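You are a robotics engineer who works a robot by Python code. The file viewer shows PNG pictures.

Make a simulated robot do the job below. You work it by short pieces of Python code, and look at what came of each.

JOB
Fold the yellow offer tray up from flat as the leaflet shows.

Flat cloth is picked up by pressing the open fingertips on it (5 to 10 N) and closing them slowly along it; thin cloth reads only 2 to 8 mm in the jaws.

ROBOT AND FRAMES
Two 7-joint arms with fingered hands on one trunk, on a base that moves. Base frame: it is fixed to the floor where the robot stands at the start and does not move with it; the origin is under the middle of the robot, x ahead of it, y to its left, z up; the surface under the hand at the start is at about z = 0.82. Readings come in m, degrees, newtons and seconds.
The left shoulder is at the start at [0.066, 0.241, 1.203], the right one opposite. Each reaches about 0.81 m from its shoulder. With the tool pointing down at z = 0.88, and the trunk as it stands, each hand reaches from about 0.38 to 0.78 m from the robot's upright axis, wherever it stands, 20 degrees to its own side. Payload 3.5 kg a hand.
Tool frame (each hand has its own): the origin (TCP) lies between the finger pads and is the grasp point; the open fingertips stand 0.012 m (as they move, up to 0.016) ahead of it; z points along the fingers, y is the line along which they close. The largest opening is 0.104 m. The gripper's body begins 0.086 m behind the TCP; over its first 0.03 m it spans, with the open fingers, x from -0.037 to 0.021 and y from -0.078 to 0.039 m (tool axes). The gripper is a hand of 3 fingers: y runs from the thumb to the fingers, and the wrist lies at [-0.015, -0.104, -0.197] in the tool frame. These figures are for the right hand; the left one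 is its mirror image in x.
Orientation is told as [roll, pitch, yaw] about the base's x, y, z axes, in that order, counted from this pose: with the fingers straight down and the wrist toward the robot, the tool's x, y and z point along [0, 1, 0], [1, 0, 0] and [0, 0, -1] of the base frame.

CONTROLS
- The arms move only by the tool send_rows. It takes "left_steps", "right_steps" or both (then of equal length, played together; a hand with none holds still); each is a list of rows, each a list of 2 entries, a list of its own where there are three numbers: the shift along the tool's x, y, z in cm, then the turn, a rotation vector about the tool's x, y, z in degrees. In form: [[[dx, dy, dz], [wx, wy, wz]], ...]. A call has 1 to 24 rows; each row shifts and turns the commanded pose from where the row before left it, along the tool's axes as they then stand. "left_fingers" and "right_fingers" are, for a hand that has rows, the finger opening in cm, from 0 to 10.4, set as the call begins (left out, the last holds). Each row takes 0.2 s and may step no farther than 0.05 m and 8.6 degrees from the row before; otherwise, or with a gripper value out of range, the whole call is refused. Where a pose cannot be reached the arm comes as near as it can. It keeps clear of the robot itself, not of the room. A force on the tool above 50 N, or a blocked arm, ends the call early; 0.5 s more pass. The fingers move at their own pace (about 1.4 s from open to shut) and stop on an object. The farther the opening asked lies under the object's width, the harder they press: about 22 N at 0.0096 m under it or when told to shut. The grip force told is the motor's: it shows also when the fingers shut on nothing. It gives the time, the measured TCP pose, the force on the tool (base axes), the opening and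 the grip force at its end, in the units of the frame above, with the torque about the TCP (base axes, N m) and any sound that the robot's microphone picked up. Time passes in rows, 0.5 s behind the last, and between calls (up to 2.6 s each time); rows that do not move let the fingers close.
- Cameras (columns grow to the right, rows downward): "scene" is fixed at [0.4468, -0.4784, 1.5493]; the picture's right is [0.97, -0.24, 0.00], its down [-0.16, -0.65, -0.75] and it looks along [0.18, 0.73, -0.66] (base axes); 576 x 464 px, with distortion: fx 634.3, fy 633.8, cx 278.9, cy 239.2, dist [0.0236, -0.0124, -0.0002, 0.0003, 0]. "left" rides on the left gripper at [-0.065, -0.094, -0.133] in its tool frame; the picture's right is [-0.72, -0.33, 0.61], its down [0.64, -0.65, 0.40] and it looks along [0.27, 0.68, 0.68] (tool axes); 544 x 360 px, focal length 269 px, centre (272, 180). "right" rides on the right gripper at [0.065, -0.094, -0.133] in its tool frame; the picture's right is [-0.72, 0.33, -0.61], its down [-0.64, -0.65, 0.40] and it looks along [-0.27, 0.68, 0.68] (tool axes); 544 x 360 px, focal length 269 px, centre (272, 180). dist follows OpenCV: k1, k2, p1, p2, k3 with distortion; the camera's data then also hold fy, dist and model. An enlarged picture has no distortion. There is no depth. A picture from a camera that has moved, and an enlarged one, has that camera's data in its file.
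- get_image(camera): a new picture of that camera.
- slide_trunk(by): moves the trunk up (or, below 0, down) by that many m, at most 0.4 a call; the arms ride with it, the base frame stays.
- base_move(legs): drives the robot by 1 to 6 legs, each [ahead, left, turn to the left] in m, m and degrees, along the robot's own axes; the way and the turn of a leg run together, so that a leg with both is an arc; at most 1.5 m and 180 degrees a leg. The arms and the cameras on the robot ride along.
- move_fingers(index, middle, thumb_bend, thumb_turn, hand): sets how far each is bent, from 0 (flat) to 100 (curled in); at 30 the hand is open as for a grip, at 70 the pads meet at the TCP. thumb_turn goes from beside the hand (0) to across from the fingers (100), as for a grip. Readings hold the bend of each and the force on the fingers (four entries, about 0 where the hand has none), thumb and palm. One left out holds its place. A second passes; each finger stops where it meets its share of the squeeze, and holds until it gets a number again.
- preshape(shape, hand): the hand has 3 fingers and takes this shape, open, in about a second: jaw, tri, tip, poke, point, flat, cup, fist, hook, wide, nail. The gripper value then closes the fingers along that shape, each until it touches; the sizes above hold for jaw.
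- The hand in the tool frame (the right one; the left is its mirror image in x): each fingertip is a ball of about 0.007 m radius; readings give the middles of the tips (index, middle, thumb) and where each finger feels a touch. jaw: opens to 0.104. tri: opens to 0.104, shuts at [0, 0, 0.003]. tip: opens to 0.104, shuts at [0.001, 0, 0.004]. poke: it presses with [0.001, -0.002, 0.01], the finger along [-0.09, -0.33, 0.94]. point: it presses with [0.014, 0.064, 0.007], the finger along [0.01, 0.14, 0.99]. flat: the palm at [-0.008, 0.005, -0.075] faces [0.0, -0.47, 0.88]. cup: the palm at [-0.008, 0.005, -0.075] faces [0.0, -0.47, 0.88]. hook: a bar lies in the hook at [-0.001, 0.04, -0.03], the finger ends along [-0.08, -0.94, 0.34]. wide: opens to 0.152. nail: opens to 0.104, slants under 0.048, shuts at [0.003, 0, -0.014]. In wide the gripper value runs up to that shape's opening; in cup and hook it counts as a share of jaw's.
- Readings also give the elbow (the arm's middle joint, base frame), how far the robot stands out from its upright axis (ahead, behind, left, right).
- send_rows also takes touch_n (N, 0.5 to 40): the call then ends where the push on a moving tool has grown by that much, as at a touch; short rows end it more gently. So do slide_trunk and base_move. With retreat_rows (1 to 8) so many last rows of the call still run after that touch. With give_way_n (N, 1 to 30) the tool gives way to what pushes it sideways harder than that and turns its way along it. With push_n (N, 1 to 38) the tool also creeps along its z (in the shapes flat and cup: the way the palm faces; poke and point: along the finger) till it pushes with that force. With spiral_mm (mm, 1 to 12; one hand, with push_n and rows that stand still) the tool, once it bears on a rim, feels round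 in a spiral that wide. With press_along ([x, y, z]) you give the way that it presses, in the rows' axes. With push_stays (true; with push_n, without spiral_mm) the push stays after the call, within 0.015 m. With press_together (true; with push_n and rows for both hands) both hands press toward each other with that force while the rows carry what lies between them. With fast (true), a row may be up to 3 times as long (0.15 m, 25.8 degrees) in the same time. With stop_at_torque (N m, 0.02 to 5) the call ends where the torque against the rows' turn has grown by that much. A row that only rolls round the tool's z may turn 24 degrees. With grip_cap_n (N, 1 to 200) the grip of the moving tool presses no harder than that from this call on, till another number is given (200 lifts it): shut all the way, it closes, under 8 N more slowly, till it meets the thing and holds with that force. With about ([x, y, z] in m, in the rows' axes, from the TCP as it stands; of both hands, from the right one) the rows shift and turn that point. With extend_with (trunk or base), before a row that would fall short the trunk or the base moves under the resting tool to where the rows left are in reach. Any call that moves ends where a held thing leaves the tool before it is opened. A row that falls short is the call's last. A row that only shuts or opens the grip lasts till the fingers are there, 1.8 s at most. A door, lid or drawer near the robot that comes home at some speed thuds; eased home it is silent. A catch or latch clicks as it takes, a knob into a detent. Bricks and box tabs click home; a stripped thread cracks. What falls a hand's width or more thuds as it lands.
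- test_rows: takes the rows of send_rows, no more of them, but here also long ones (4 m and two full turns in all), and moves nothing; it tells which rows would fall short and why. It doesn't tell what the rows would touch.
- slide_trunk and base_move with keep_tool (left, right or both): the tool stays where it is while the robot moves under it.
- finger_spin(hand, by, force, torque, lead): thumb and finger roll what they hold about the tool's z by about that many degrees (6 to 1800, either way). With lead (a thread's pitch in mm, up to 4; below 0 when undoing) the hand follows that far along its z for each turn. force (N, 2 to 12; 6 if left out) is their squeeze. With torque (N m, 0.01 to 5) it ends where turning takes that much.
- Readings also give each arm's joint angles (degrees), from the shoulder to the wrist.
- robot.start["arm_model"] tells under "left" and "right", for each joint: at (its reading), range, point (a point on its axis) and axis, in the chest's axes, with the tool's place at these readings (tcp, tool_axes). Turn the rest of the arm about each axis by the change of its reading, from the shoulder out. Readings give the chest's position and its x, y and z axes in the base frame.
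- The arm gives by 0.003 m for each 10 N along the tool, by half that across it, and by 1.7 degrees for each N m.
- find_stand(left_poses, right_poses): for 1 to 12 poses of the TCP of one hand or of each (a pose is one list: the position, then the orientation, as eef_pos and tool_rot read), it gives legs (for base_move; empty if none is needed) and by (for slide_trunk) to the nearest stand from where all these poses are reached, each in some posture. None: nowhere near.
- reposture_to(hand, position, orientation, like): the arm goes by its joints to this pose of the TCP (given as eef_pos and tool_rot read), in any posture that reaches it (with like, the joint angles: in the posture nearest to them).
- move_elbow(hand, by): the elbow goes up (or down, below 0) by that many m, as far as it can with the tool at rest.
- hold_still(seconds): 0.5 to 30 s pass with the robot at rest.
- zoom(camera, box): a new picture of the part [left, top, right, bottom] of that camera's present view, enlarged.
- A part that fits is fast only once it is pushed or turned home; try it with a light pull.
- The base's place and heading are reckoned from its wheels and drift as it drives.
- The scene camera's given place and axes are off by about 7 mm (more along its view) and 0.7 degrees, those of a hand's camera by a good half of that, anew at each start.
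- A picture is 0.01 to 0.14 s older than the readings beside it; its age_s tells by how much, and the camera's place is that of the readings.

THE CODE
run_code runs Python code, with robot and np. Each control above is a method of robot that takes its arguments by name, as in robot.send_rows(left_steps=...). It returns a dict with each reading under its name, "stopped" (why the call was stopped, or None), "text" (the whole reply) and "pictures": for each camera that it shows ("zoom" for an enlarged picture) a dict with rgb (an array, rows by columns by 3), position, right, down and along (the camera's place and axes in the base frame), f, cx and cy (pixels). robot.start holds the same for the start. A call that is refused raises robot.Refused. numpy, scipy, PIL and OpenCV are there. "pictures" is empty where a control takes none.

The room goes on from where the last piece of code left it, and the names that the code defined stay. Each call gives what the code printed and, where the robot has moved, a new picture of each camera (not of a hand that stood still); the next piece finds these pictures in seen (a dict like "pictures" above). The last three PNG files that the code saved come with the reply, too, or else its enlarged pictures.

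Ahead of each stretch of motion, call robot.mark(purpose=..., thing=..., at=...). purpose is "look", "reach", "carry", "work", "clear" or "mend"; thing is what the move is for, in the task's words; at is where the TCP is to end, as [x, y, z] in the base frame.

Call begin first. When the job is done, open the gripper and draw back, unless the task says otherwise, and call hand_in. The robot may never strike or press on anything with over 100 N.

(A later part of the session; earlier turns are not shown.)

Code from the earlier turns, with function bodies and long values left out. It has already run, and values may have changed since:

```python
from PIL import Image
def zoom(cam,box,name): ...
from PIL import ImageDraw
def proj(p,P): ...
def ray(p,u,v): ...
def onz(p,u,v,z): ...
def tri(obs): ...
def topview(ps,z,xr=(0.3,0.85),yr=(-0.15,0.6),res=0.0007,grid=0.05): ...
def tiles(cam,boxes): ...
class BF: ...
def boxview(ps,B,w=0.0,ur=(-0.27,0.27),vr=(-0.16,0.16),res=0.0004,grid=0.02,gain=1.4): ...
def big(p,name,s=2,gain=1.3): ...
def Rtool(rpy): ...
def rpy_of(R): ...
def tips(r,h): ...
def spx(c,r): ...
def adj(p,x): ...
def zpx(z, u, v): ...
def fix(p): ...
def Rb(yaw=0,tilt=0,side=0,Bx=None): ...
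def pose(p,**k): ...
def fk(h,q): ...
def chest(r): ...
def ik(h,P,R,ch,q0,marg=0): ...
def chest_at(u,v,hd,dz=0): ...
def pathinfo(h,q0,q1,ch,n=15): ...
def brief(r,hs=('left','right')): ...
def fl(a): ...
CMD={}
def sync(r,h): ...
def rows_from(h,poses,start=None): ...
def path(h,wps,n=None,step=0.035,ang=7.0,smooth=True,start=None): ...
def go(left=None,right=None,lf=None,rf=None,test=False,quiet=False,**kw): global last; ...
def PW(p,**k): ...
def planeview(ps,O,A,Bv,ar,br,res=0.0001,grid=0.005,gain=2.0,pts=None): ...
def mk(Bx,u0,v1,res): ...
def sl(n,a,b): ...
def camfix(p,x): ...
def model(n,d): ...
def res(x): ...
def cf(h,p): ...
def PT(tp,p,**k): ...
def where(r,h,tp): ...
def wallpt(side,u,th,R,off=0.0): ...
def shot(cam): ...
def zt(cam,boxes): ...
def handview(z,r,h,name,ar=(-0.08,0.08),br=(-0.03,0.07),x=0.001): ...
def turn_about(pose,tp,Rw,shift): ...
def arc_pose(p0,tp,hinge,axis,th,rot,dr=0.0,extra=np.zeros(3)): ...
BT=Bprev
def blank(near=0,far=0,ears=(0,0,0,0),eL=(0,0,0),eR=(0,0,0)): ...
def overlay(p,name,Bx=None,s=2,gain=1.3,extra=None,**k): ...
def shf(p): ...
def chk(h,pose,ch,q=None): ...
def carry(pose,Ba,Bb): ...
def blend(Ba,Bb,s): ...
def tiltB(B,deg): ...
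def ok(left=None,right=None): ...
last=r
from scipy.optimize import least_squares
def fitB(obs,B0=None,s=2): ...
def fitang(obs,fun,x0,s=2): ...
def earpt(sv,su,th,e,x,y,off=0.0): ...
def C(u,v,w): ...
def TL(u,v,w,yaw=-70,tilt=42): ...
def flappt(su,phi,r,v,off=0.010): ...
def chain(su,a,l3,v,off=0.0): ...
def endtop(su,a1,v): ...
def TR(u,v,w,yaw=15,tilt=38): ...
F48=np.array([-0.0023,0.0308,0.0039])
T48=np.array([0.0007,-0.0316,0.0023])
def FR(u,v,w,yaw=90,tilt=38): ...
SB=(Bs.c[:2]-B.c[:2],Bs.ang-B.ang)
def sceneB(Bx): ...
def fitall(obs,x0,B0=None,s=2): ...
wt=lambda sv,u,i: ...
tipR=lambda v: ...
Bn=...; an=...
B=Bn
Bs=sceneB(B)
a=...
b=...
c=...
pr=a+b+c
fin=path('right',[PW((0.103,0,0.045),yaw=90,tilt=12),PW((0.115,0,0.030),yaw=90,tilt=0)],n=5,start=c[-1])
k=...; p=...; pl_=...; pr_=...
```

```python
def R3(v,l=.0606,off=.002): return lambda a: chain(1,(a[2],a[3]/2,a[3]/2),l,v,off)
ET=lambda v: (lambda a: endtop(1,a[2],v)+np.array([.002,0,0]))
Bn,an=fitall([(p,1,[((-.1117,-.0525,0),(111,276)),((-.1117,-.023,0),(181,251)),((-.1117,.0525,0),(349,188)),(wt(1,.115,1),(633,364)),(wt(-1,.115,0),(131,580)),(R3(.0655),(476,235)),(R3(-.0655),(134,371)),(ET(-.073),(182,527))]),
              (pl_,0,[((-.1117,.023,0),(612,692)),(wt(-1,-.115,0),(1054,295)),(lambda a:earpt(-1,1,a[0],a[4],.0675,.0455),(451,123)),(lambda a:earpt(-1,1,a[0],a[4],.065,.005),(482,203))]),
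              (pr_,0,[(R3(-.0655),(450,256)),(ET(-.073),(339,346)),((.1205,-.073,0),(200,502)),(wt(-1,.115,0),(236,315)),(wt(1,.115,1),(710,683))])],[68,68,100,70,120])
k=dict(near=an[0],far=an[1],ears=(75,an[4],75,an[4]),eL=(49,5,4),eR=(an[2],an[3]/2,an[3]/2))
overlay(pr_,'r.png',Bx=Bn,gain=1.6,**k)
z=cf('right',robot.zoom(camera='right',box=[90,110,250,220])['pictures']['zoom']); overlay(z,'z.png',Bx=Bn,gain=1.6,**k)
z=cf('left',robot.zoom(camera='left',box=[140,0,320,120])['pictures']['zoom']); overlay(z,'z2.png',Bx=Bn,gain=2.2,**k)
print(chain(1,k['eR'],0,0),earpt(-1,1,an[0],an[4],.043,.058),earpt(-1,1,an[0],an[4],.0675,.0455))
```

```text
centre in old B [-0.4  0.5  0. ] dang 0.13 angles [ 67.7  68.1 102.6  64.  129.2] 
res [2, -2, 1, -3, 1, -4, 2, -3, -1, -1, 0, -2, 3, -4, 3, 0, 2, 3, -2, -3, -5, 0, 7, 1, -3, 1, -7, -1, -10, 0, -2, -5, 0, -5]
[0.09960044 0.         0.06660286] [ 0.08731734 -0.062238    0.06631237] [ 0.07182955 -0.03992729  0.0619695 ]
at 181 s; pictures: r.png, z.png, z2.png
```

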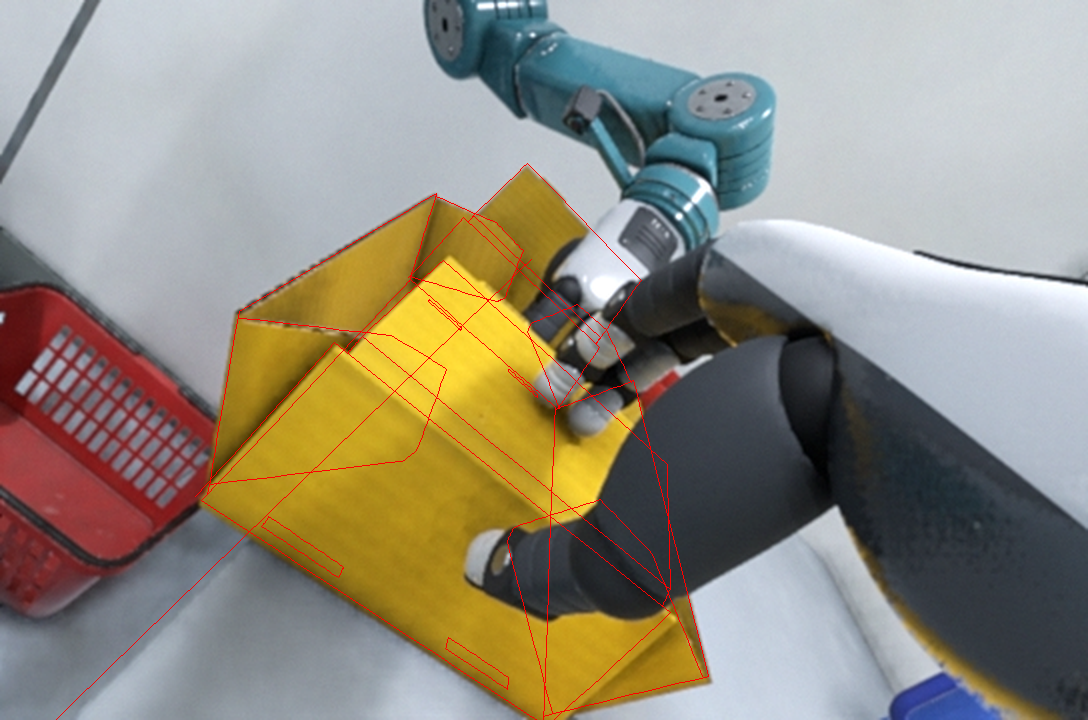

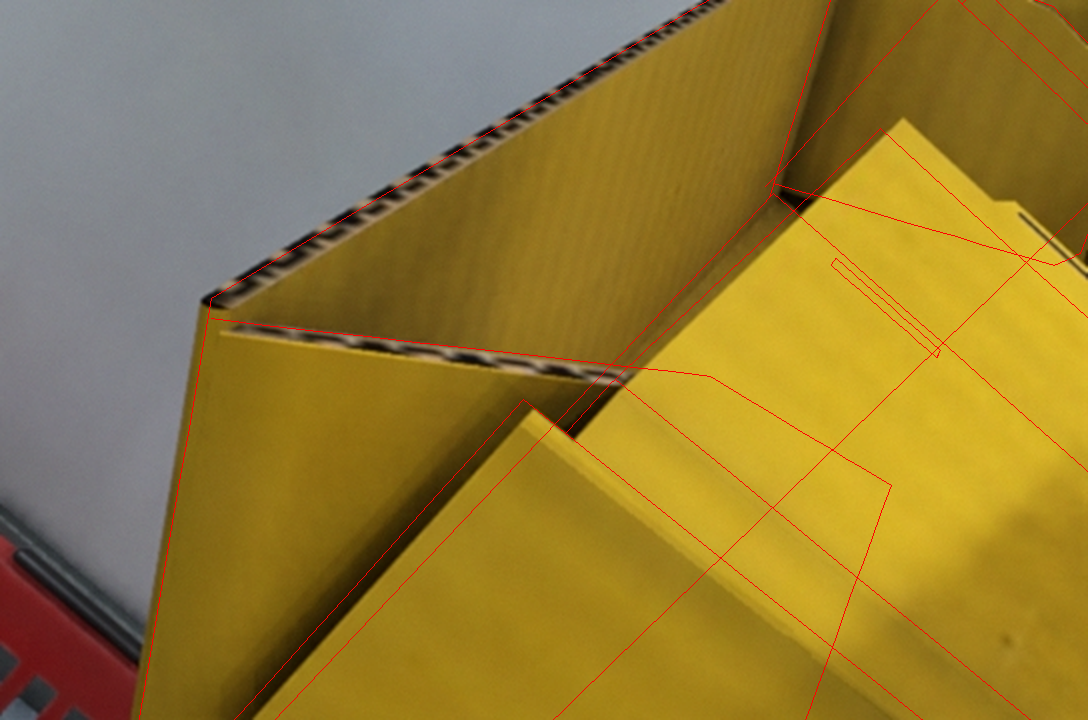

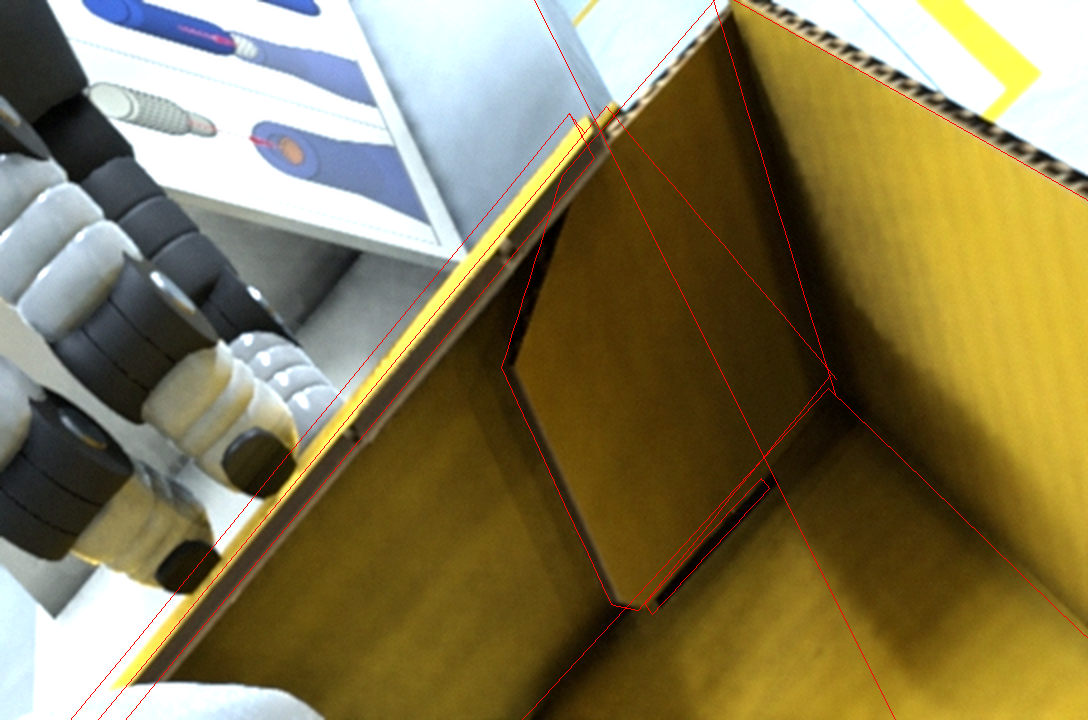

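```python
B=Bn; Bs=sceneB(B)
pr=path('right',[FR(0.078,0,0.082,tilt=27),FR(0.087,0,0.082,tilt=29)],n=4,step=0.005)
def look(k,hs=('s','l','r')):
    global p,pl_,pr_
    if 's' in hs: p=cf('scene',robot.zoom(camera='scene',box=[0,200,240,440])['pictures']['zoom']); overlay(p,'s.png',Bx=Bs,**k)
    if 'l' in hs: pl_=shot('left'); overlay(pl_,'l.png',gain=1.8,**k)
    if 'r' in hs: pr_=shot('right'); overlay(pr_,'r.png',gain=1.4,**k)
r=go(right=pr)
look(dict(near=70,far=70,ears=(75,95,75,95),eL=(49,5,4),eR=(91,42,40)))
```

```text
t 182.4 stopped: None
left tcp [-50.8   4.1  12.2] rot [0.5, 0.0, -71.4] F(box) [ 2.3 -0.2 26.8] w 0.0484 g 0.2 jaw ff [5.0, 3.8, 0.1, 0.1, 18.2, 0.0]
   tips [[-19.9, -2.4, 7.9], [-19.6, 14.3, 8.8], [-83.3, 5.3, 9.7]] q [31.0, 31.0, -32.0, 104.0, 65.0, -79.0, -43.0] elb [-0.35 -0.18  0.15]
right tcp [115.5  -2.6  72. ] rot [-0.4, -29.0, 110.1] F(box) [1.5 0.5 2.8] w 0.048 g 0.0 wide ff [3.1, 0.0, 0.1, 0.0, 0.0, 0.0]
   tips [[85.2, -8.9, 83.2], [87.0, 8.7, 83.7], [142.1, -3.2, 54.7]] q [70.0, 33.0, -84.0, 77.0, -41.0, 54.0, 91.0] elb [ 0.43 -0.23  0.26]
   | left_touch: [[-0.0093, 0.0334, 0.0123], [0.0073, 0.0301, 0.0123], [-0.0044, -0.0369, 0.0118]]
   | right_touch: [[0.0096, 0.0341, 0.0117], -, -]
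   | right joints allow a turn about the tool's z of: [250.0, -360.0]
   | stops so far: 1
at 182 s; pictures: scene, right, s.png, l.png, r.png
```

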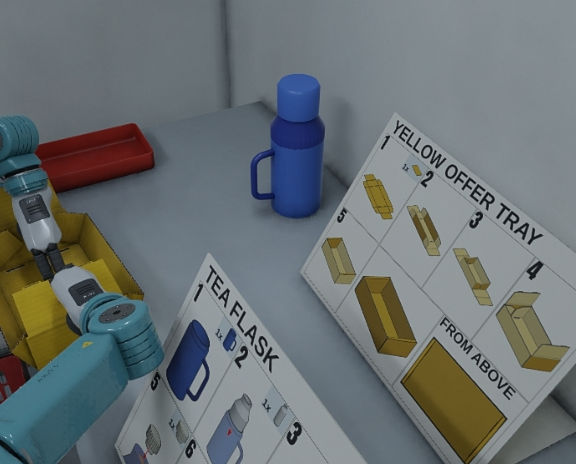

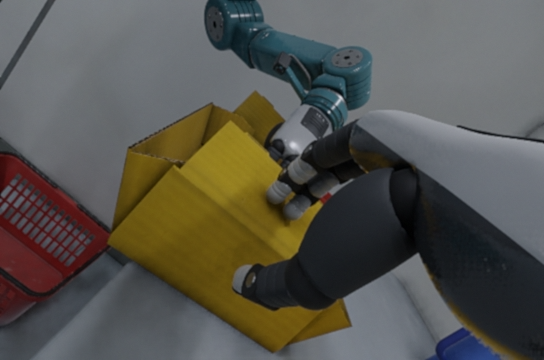

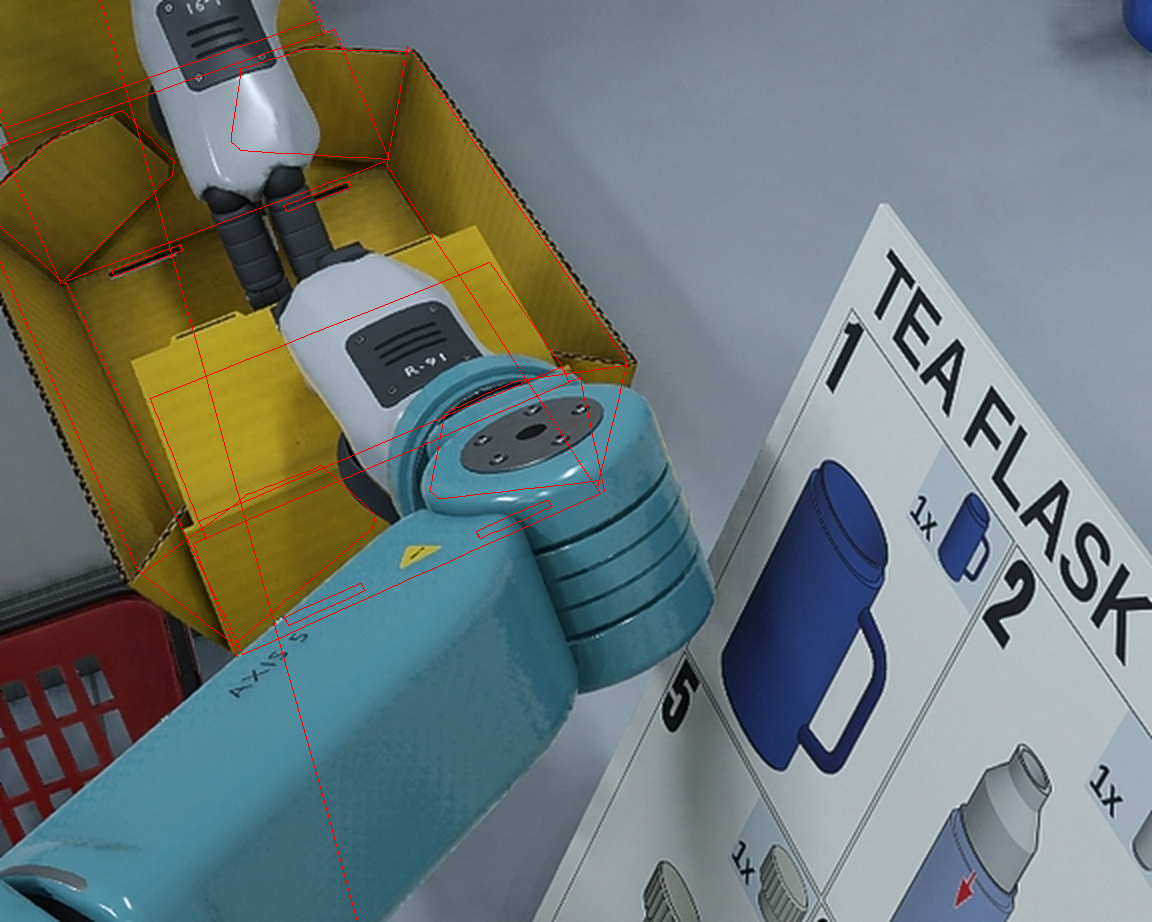

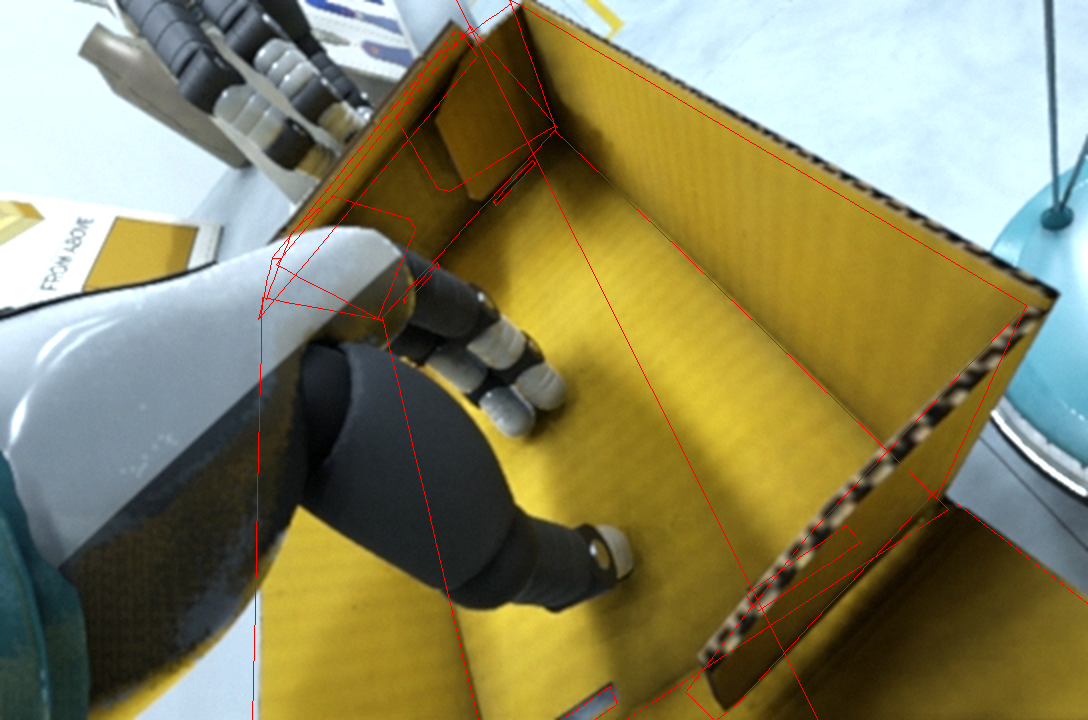

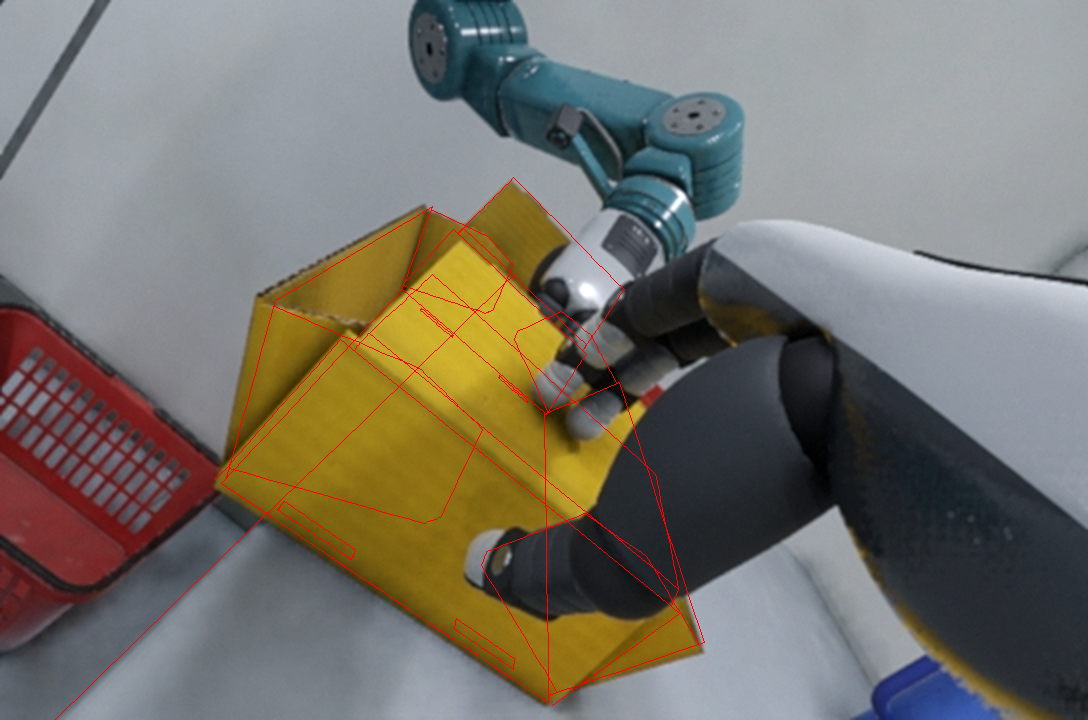

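```python
F56=np.array([-0.0023,0.0348,0.004]); T56=np.array([0.0007,-0.0356,0.0025])
def FR2(u,w,tilt,F=F56,v=0.0): return PT(F,(u,v,w),yaw=90,tilt=tilt)
pr=path('right',[FR2(0.074,0.089,27),FR2(0.068,0.089,26),FR2(0.0665,0.082,25),FR2(0.066,0.072,25)],n=6,step=0.008)
r=go(right=pr,rf=5.6,touch_n=8)
look(dict(near=70,far=70,ears=(75,95,75,95),eL=(49,5,4),eR=(91,45,45)))
```

```text
t 184.4 stopped: stopped in row 6 (right hand): the force on the tool changed by as much as was asked; the commanded pose now lies on the row's line, as far along as the tool got
left tcp [-51.4   5.8  12.3] rot [0.5, -0.3, -71.3] F(box) [ 1.8 -0.1 25.9] w 0.049 g 0.0 jaw ff [8.6, 2.1, 0.0, 0.1, 15.8, 0.0]
   tips [[-20.4, -0.6, 8.1], [-18.5, 16.4, 8.8], [-83.8, 6.9, 9.6]] q [31.0, 31.0, -31.0, 104.0, 65.0, -79.0, -43.0] elb [-0.35 -0.18  0.15]
right tcp [99.1 -1.7 73.9] rot [-0.2, -25.5, 109.7] F(box) [ 1.4 -0.8  3.8] w 0.0573 g 0.0 wide ff [0.0, 2.9, 0.0, 0.1, 0.1, 0.1]
   tips [[65.6, -7.9, 85.1], [64.2, 9.4, 86.2], [129.9, -2.5, 55.8]] q [73.0, 32.0, -86.0, 80.0, -44.0, 51.0, 96.0] elb [ 0.42 -0.22  0.27]
   | left_touch: [[-0.01, 0.0321, 0.0118], [0.0073, 0.03, 0.0117], [-0.0034, -0.0359, 0.0108]]
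   | right_touch: [-, [-0.0076, 0.0357, 0.0122], -]
   | right joints allow a turn about the tool's z of: [250.0, -360.0]
   | stops so far: 1
   | stopped in row 6 (right hand): the force on the tool changed by as much as was asked; the commanded pose now lies on the row's line, as far along as the tool got
at 184 s; pictures: scene, right, s.png, l.png, r.png
```

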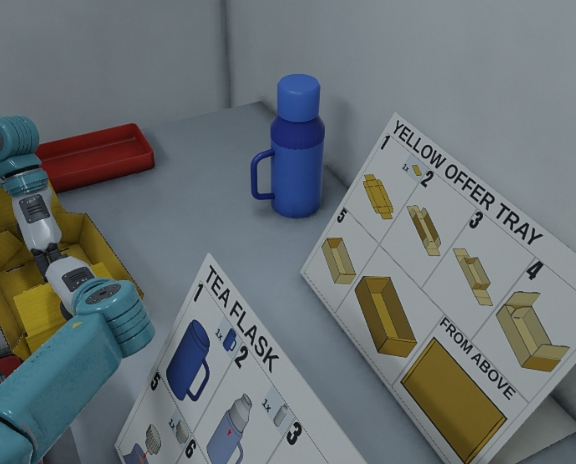

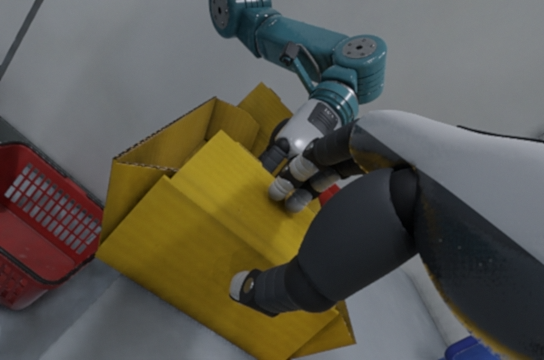

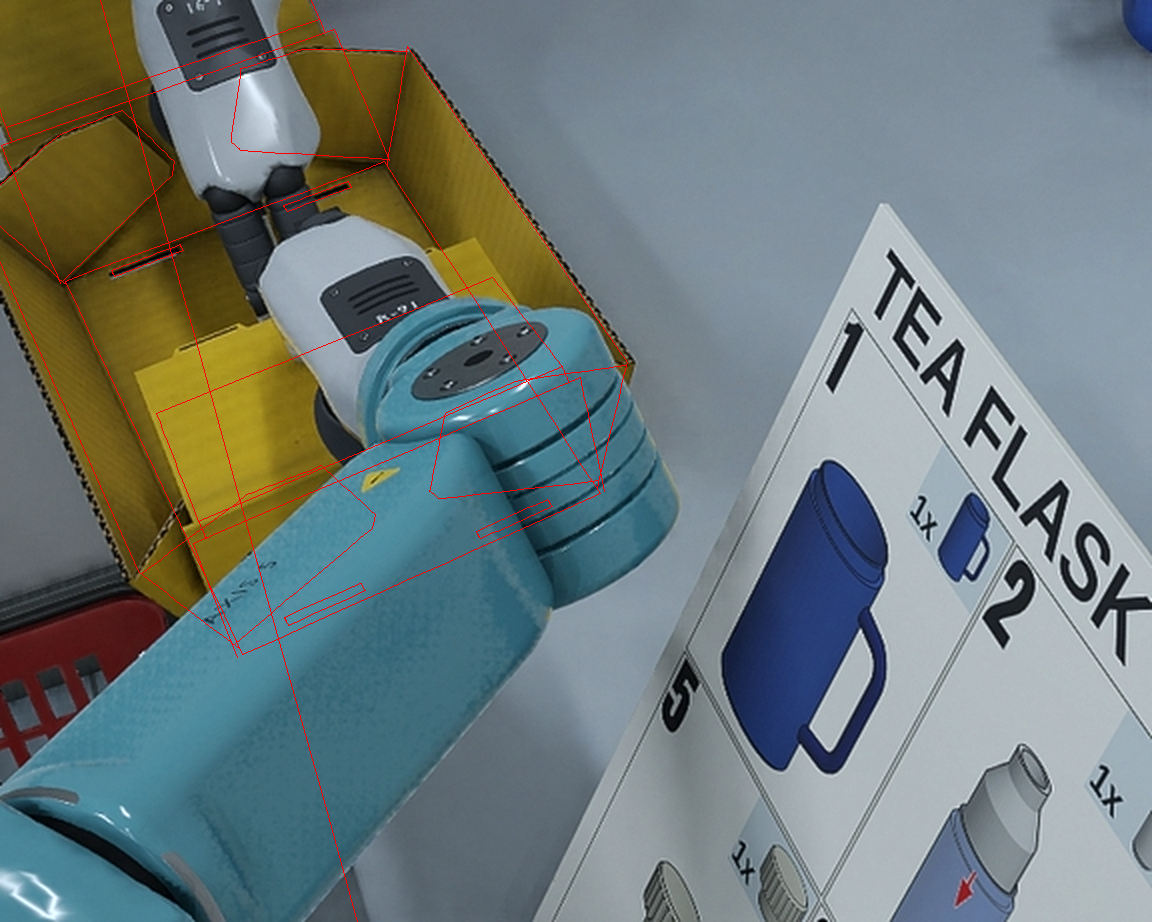

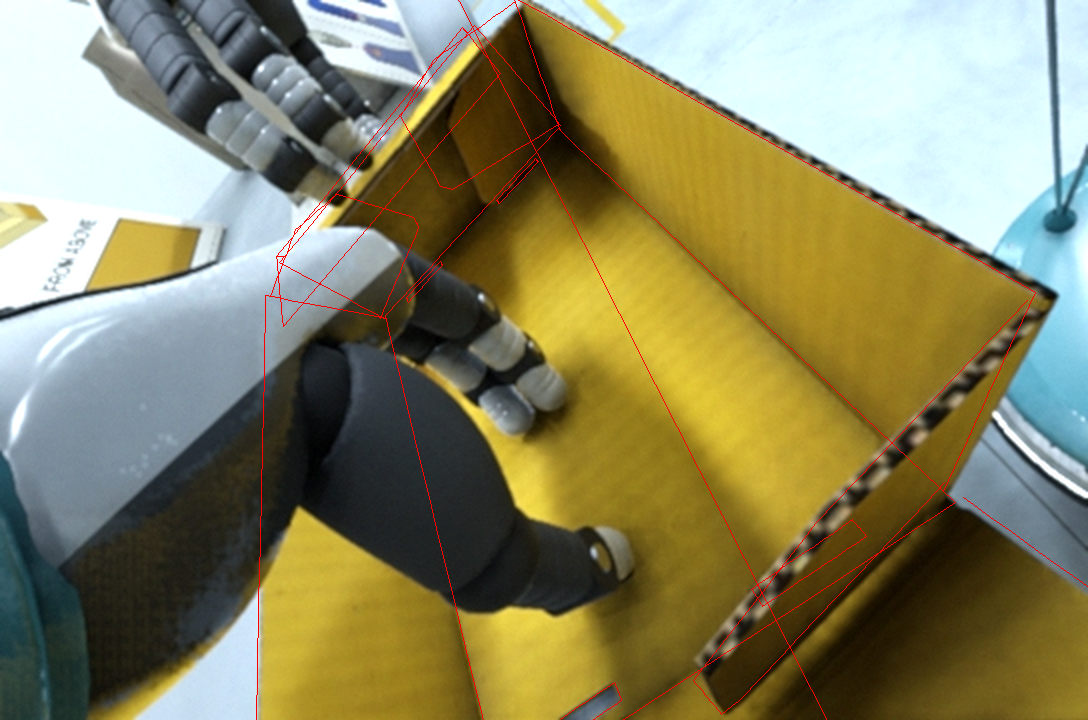

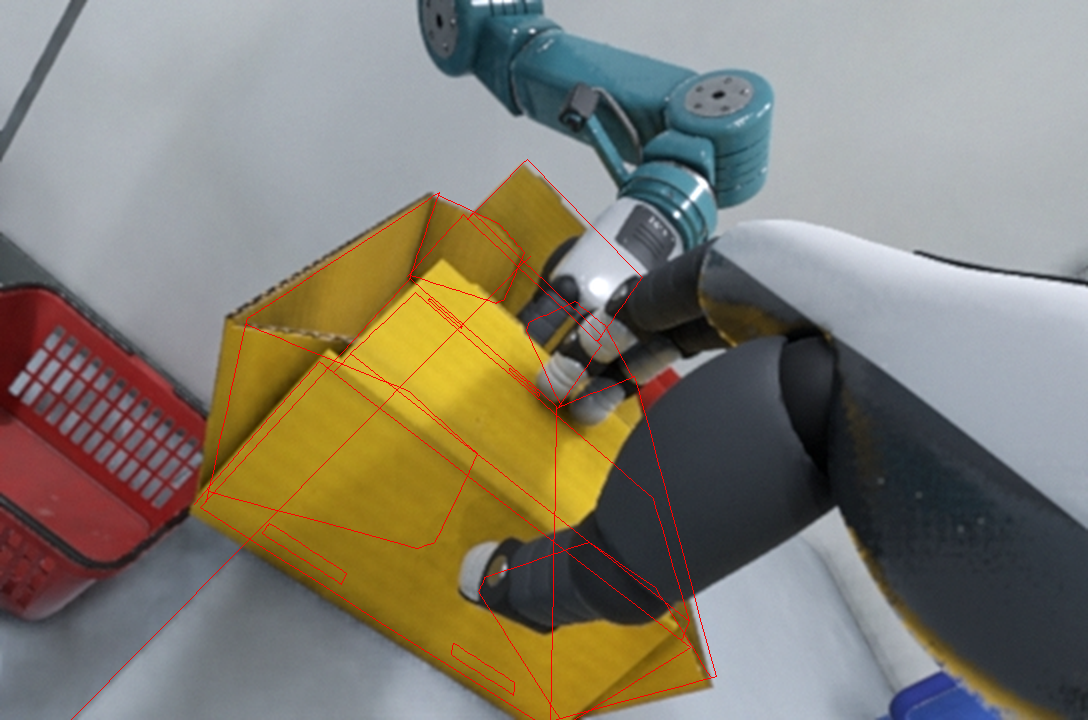

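```python
pr=path('right',[FR2(0.067,0.093,30),FR2(0.073,0.101,36)],n=4,step=0.008)
robot.mark(purpose='mend',thing='right end wall (let it come back upright)',at=[float(x) for x in pr[-1][0]])
r=go(right=pr)
look(dict(near=68,far=68,ears=(75,100,75,100),eL=(49,5,4),eR=(93,31,30)))
```

```text
t 185.7 stopped: None
left tcp [-51.8   5.8  12.5] rot [0.4, -0.4, -71.2] F(box) [ 0.7 -0.6 26.6] w 0.0473 g 0.1 jaw ff [6.9, 5.1, 0.0, 0.1, 15.0, 0.0]
   tips [[-20.8, -0.5, 8.4], [-21.4, 16.8, 9.4], [-84.2, 6.9, 9.8]] q [31.0, 31.0, -31.0, 104.0, 65.0, -79.0, -43.0] elb [-0.35 -0.18  0.15]
right tcp [103.4  -3.2  81.2] rot [-0.3, -35.4, 110.5] F(box) [ 0.1 -0.3  1.7] w 0.0562 g 0.0 wide ff [0.0, 1.3, 0.1, 0.0, 0.1, 0.0]
   tips [[72.3, -9.9, 98.0], [72.0, 7.6, 97.5], [130.6, -3.6, 58.0]] q [67.0, 32.0, -80.0, 75.0, -36.0, 57.0, 86.0] elb [ 0.42 -0.23  0.25]
   | left_touch: [[-0.0101, 0.0334, 0.0123], [0.0072, 0.0293, 0.0124], [-0.0035, -0.0359, 0.0124]]
   | right_touch: [-, [-0.0079, 0.0338, 0.0127], -]
   | right joints allow a turn about the tool's z of: [250.0, -360.0]
   | stops so far: 1
at 186 s; pictures: scene, right, s.png, l.png, r.png
```

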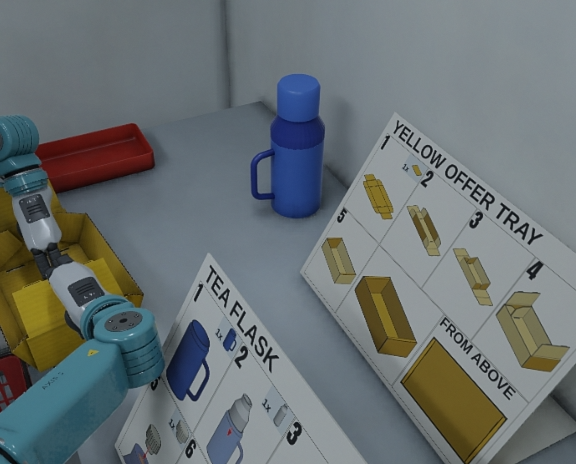

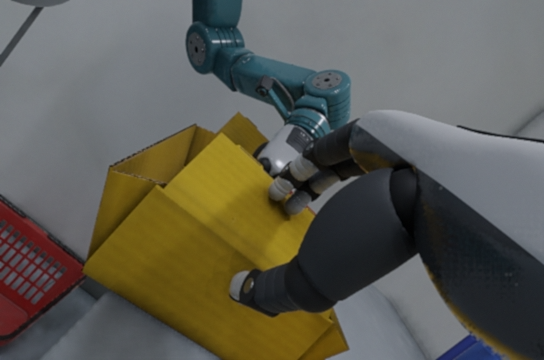

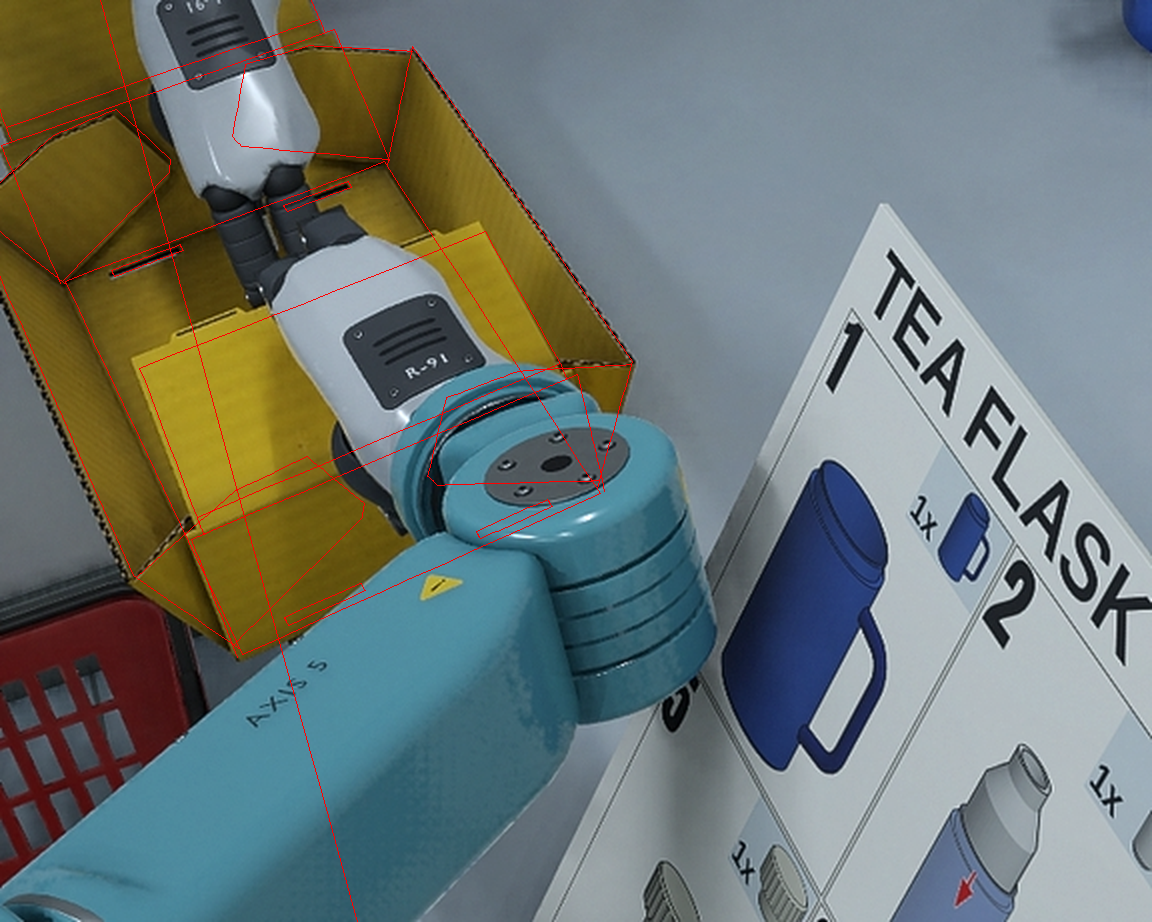

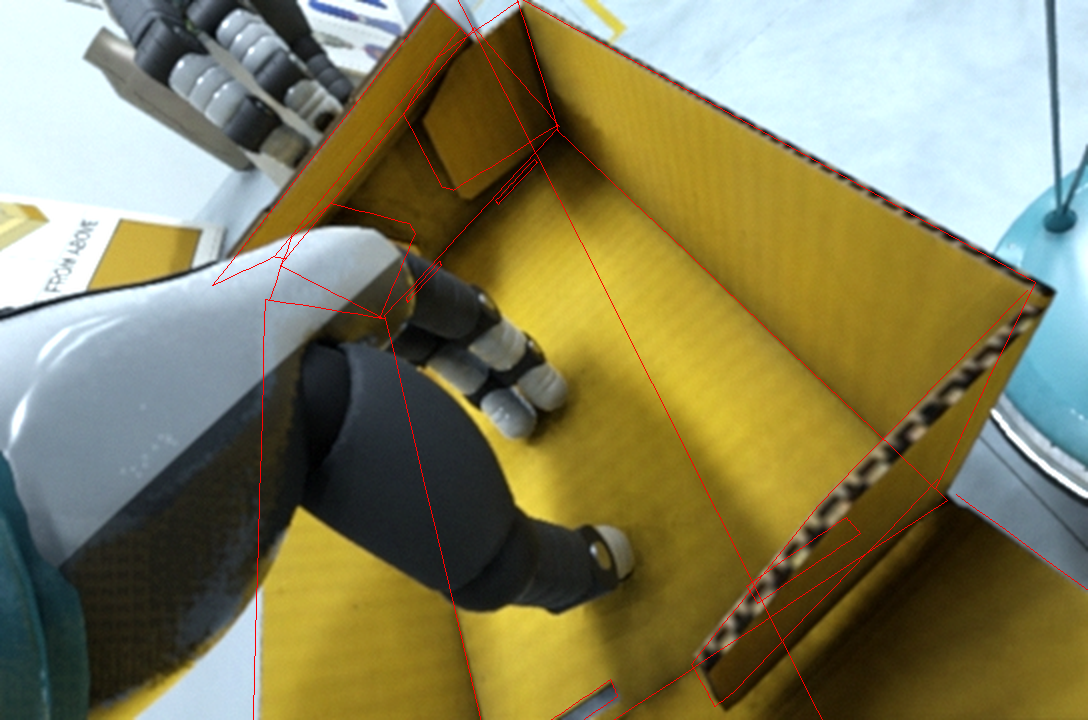

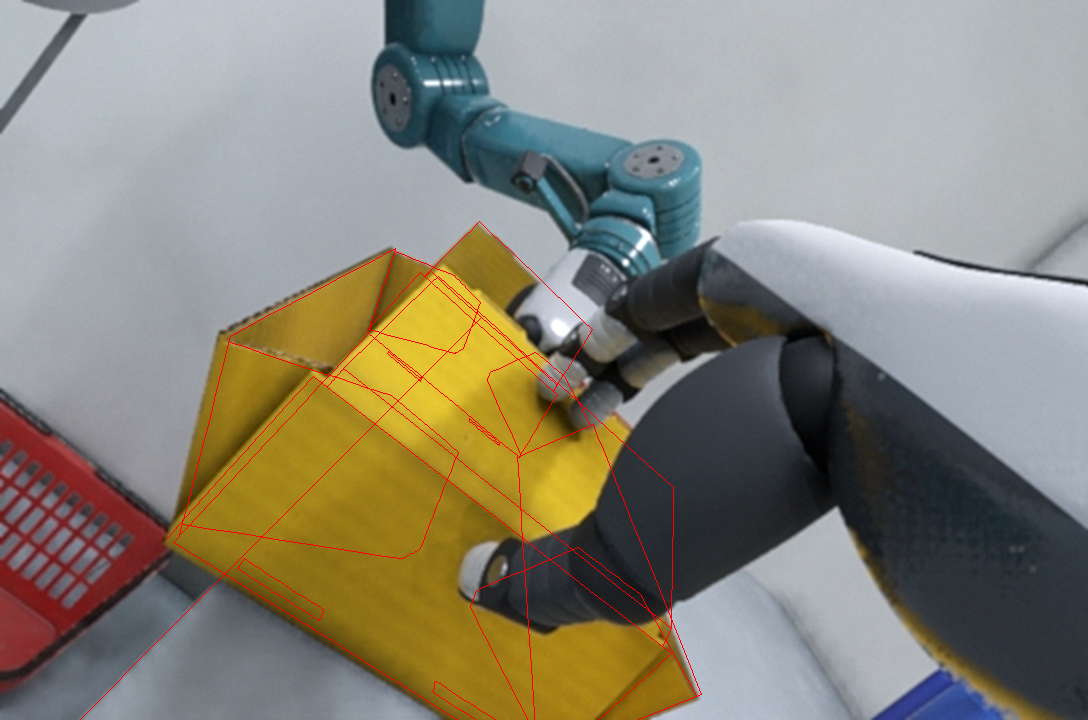

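```python
Bn,an=fitall([(p,1,[((-.1117,-.0525,0),(111,276)),((-.1117,-.023,0),(181,251)),((-.1117,.0525,0),(349,188)),(wt(1,.115,1),(633,364)),(wt(-1,.115,0),(131,580)),(R3(.0655),(479,223)),(R3(-.0655),(131,360)),(ET(-.073),(186,535))]),
              (pl_,0,[((-.1117,.023,0),(612,690)),(wt(-1,-.115,0),(1052,292)),(lambda a:earpt(-1,1,a[0],a[4],.0675,.0455),(423,121)),(lambda a:earpt(-1,1,a[0],a[4],.065,.005),(461,198))]),
              (pr_,0,[(R3(-.0655),(441,267)),(ET(-.073),(316,373)),((.1205,-.073,0),(167,545)),(wt(-1,.115,0),(220,333))])],[68,68,95,60,110])
k=dict(near=an[0],far=an[1],ears=(75,an[4],75,an[4]),eL=(49,5,4),eR=(an[2],an[3]/2,an[3]/2))
z=cf('left',robot.zoom(camera='left',box=[175,0,295,80])['pictures']['zoom']); overlay(z,'z2.png',Bx=Bn,gain=2.6,**k)
Image.fromarray(np.clip(z['rgb']*3.0,0,255).astype(np.uint8)).resize((z['rgb'].shape[1]*2,z['rgb'].shape[0]*2),Image.LANCZOS).save('z3.png')
z=cf('right',robot.zoom(camera='right',box=[75,150,225,280])['pictures']['zoom']); 
Image.fromarray(np.clip(z['rgb']*1.8,0,255).astype(np.uint8)).resize((z['rgb'].shape[1]*2,z['rgb'].shape[0]*2),Image.LANCZOS).save('z.png')
print(chain(1,k['eR'],0,0),earpt(-1,1,an[0],an[4],.043,.058),earpt(-1,1,an[0],an[4],.0675,.058))
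```

```text
centre in old B [-0.5 -0.2  0. ] dang -0.17 angles [ 67.6  68.5  97.3  56.1 113.9] 
res [2, -3, 1, -4, 1, -4, 0, -3, -4, -2, 1, 0, 3, -2, 1, 0, 2, 0, -1, -12, -2, -2, 4, -1, 1, 3, -1, -1, -5, -4, 4, -1]
[0.106229   0.         0.06829782] [ 0.09710458 -0.05679801  0.06861999] [ 0.08719323 -0.03608952  0.07717415]
at 186 s; pictures: z2.png, z3.png, z.png
```

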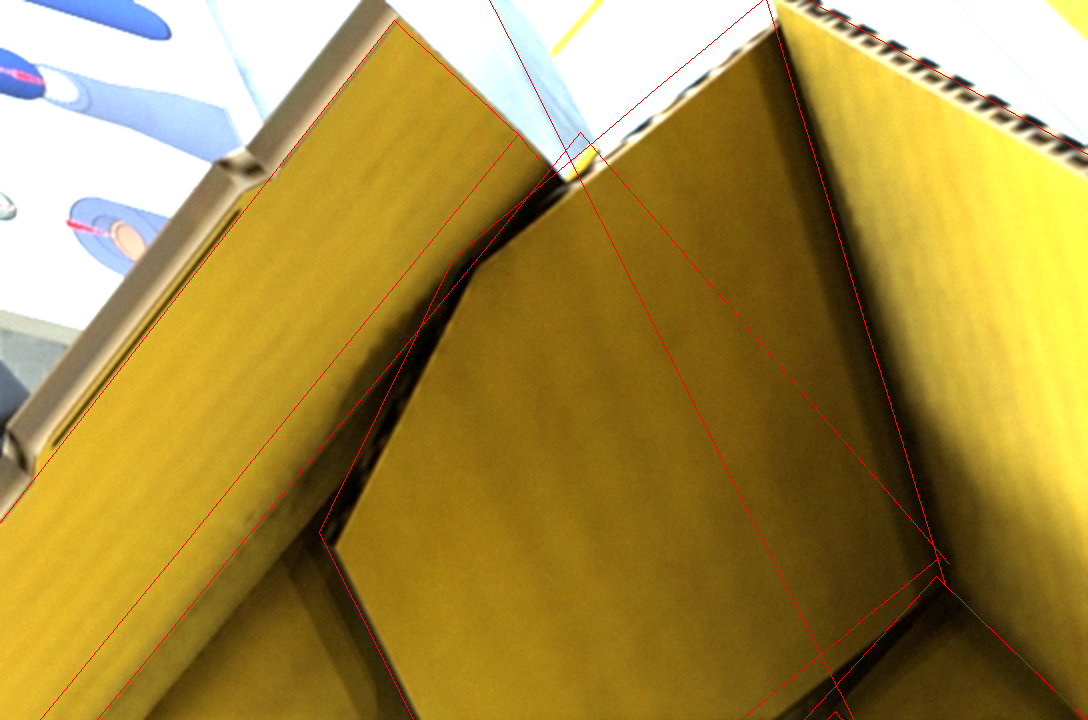

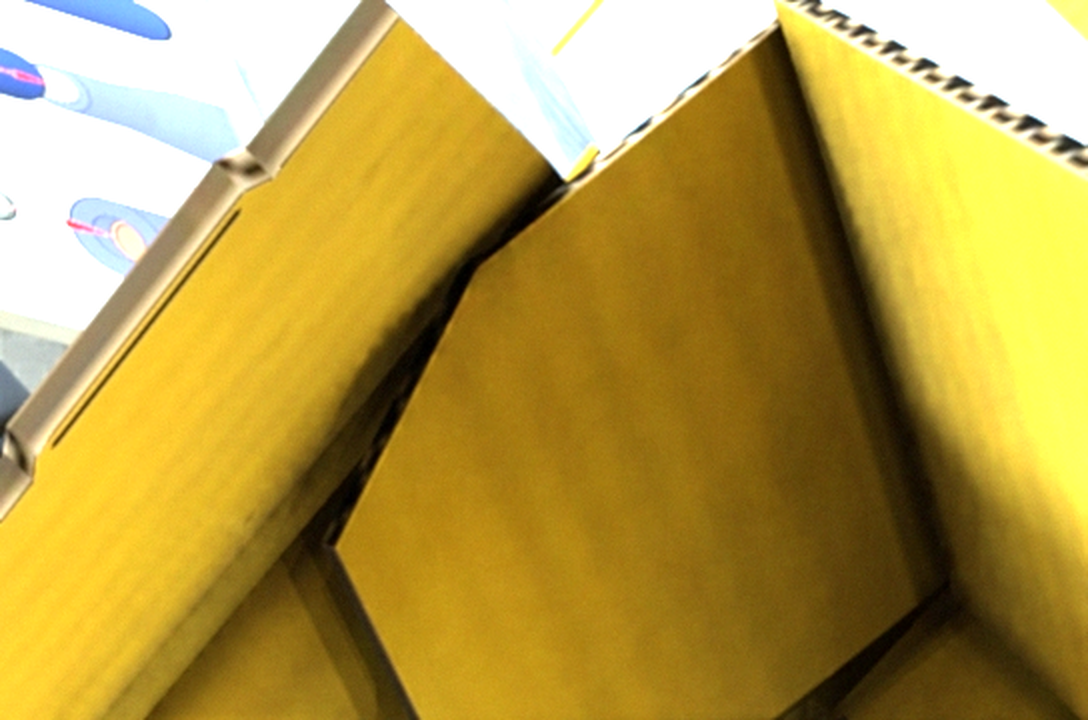

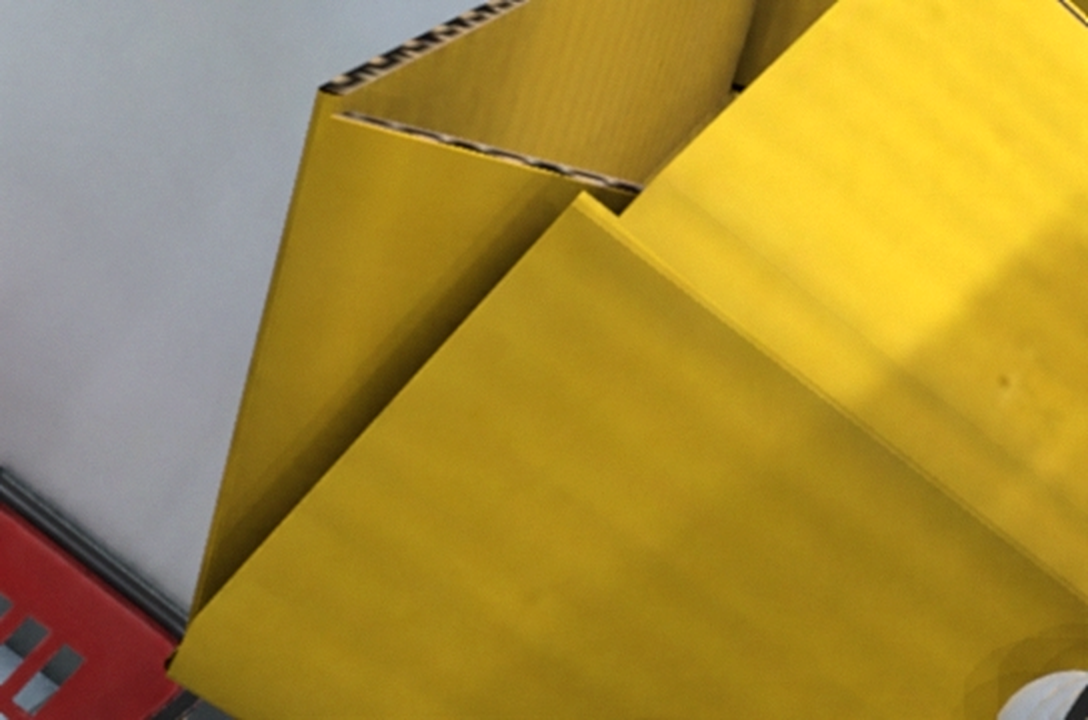

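```python
foot=BT.W((0.288,-0.182,-0.0025)); apex=BT.W((0.276,-0.033,0.266))
print('foot',np.round(B.B(foot),3),'apex',np.round(B.B(apex),3))
dirU=BT.R[:,0]; nL=np.cross(apex-foot,dirU); nL/=np.linalg.norm(nL); nL*=np.sign(nL[2])
WR=np.array([-0.015,-0.104,-0.197])
def leaf(pose): w=pose[0]+pose[1]@WR; return np.round(B.B(w),3), round(float((w-foot)@nL),3)
print('now',leaf(CMD['right']))
F70=np.array([-0.0023,0.0418,0.004]); T70=np.array([0.0007,-0.0428,0.0027])
def FG(u,w,tilt,yaw=80,F=F70,v=0.0): return PT(F,(u,v,w),yaw=yaw,tilt=tilt)
for q in [FG(0.076,0.092,46),FG(0.071,0.082,44),FG(0.070,0.063,32),FG(0.073,0.052,22,yaw=85)]:
    print(leaf(q),'thumb',np.round(B.B(q[0]+q[1]@T70)*1000))
full=shot('scene'); overlay(full,'s.png',Bx=Bs,**k)
D=Image.open('s.png'); dr=ImageDraw.Draw(D)
for P in [foot,apex,foot+0.2*dirU,apex+0.2*dirU]:
    uv,_=proj(full,P[None]); x,y=(uv[0]+.5)*2; dr.ellipse([x-4,y-4,x+4,y+4],outline=(0,255,0))
D.save('s.png')
```

```text
foot [ 0.291 -0.024 -0.002] apex [0.299 0.126 0.266]
now (array([0.303, 0.013, 0.182]), 0.057)
(array([ 0.32 , -0.03 ,  0.127]), 0.065) thumb [134. -13.  32.]
(array([ 0.314, -0.03 ,  0.125]), 0.065) thumb [131. -14.  24.]
(array([ 0.299, -0.027,  0.156]), 0.08) thumb [141. -16.  19.]
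(array([ 0.284, -0.006,  0.184]), 0.076) thumb [151. -10.  22.]
at 186 s; pictures: s.png
```

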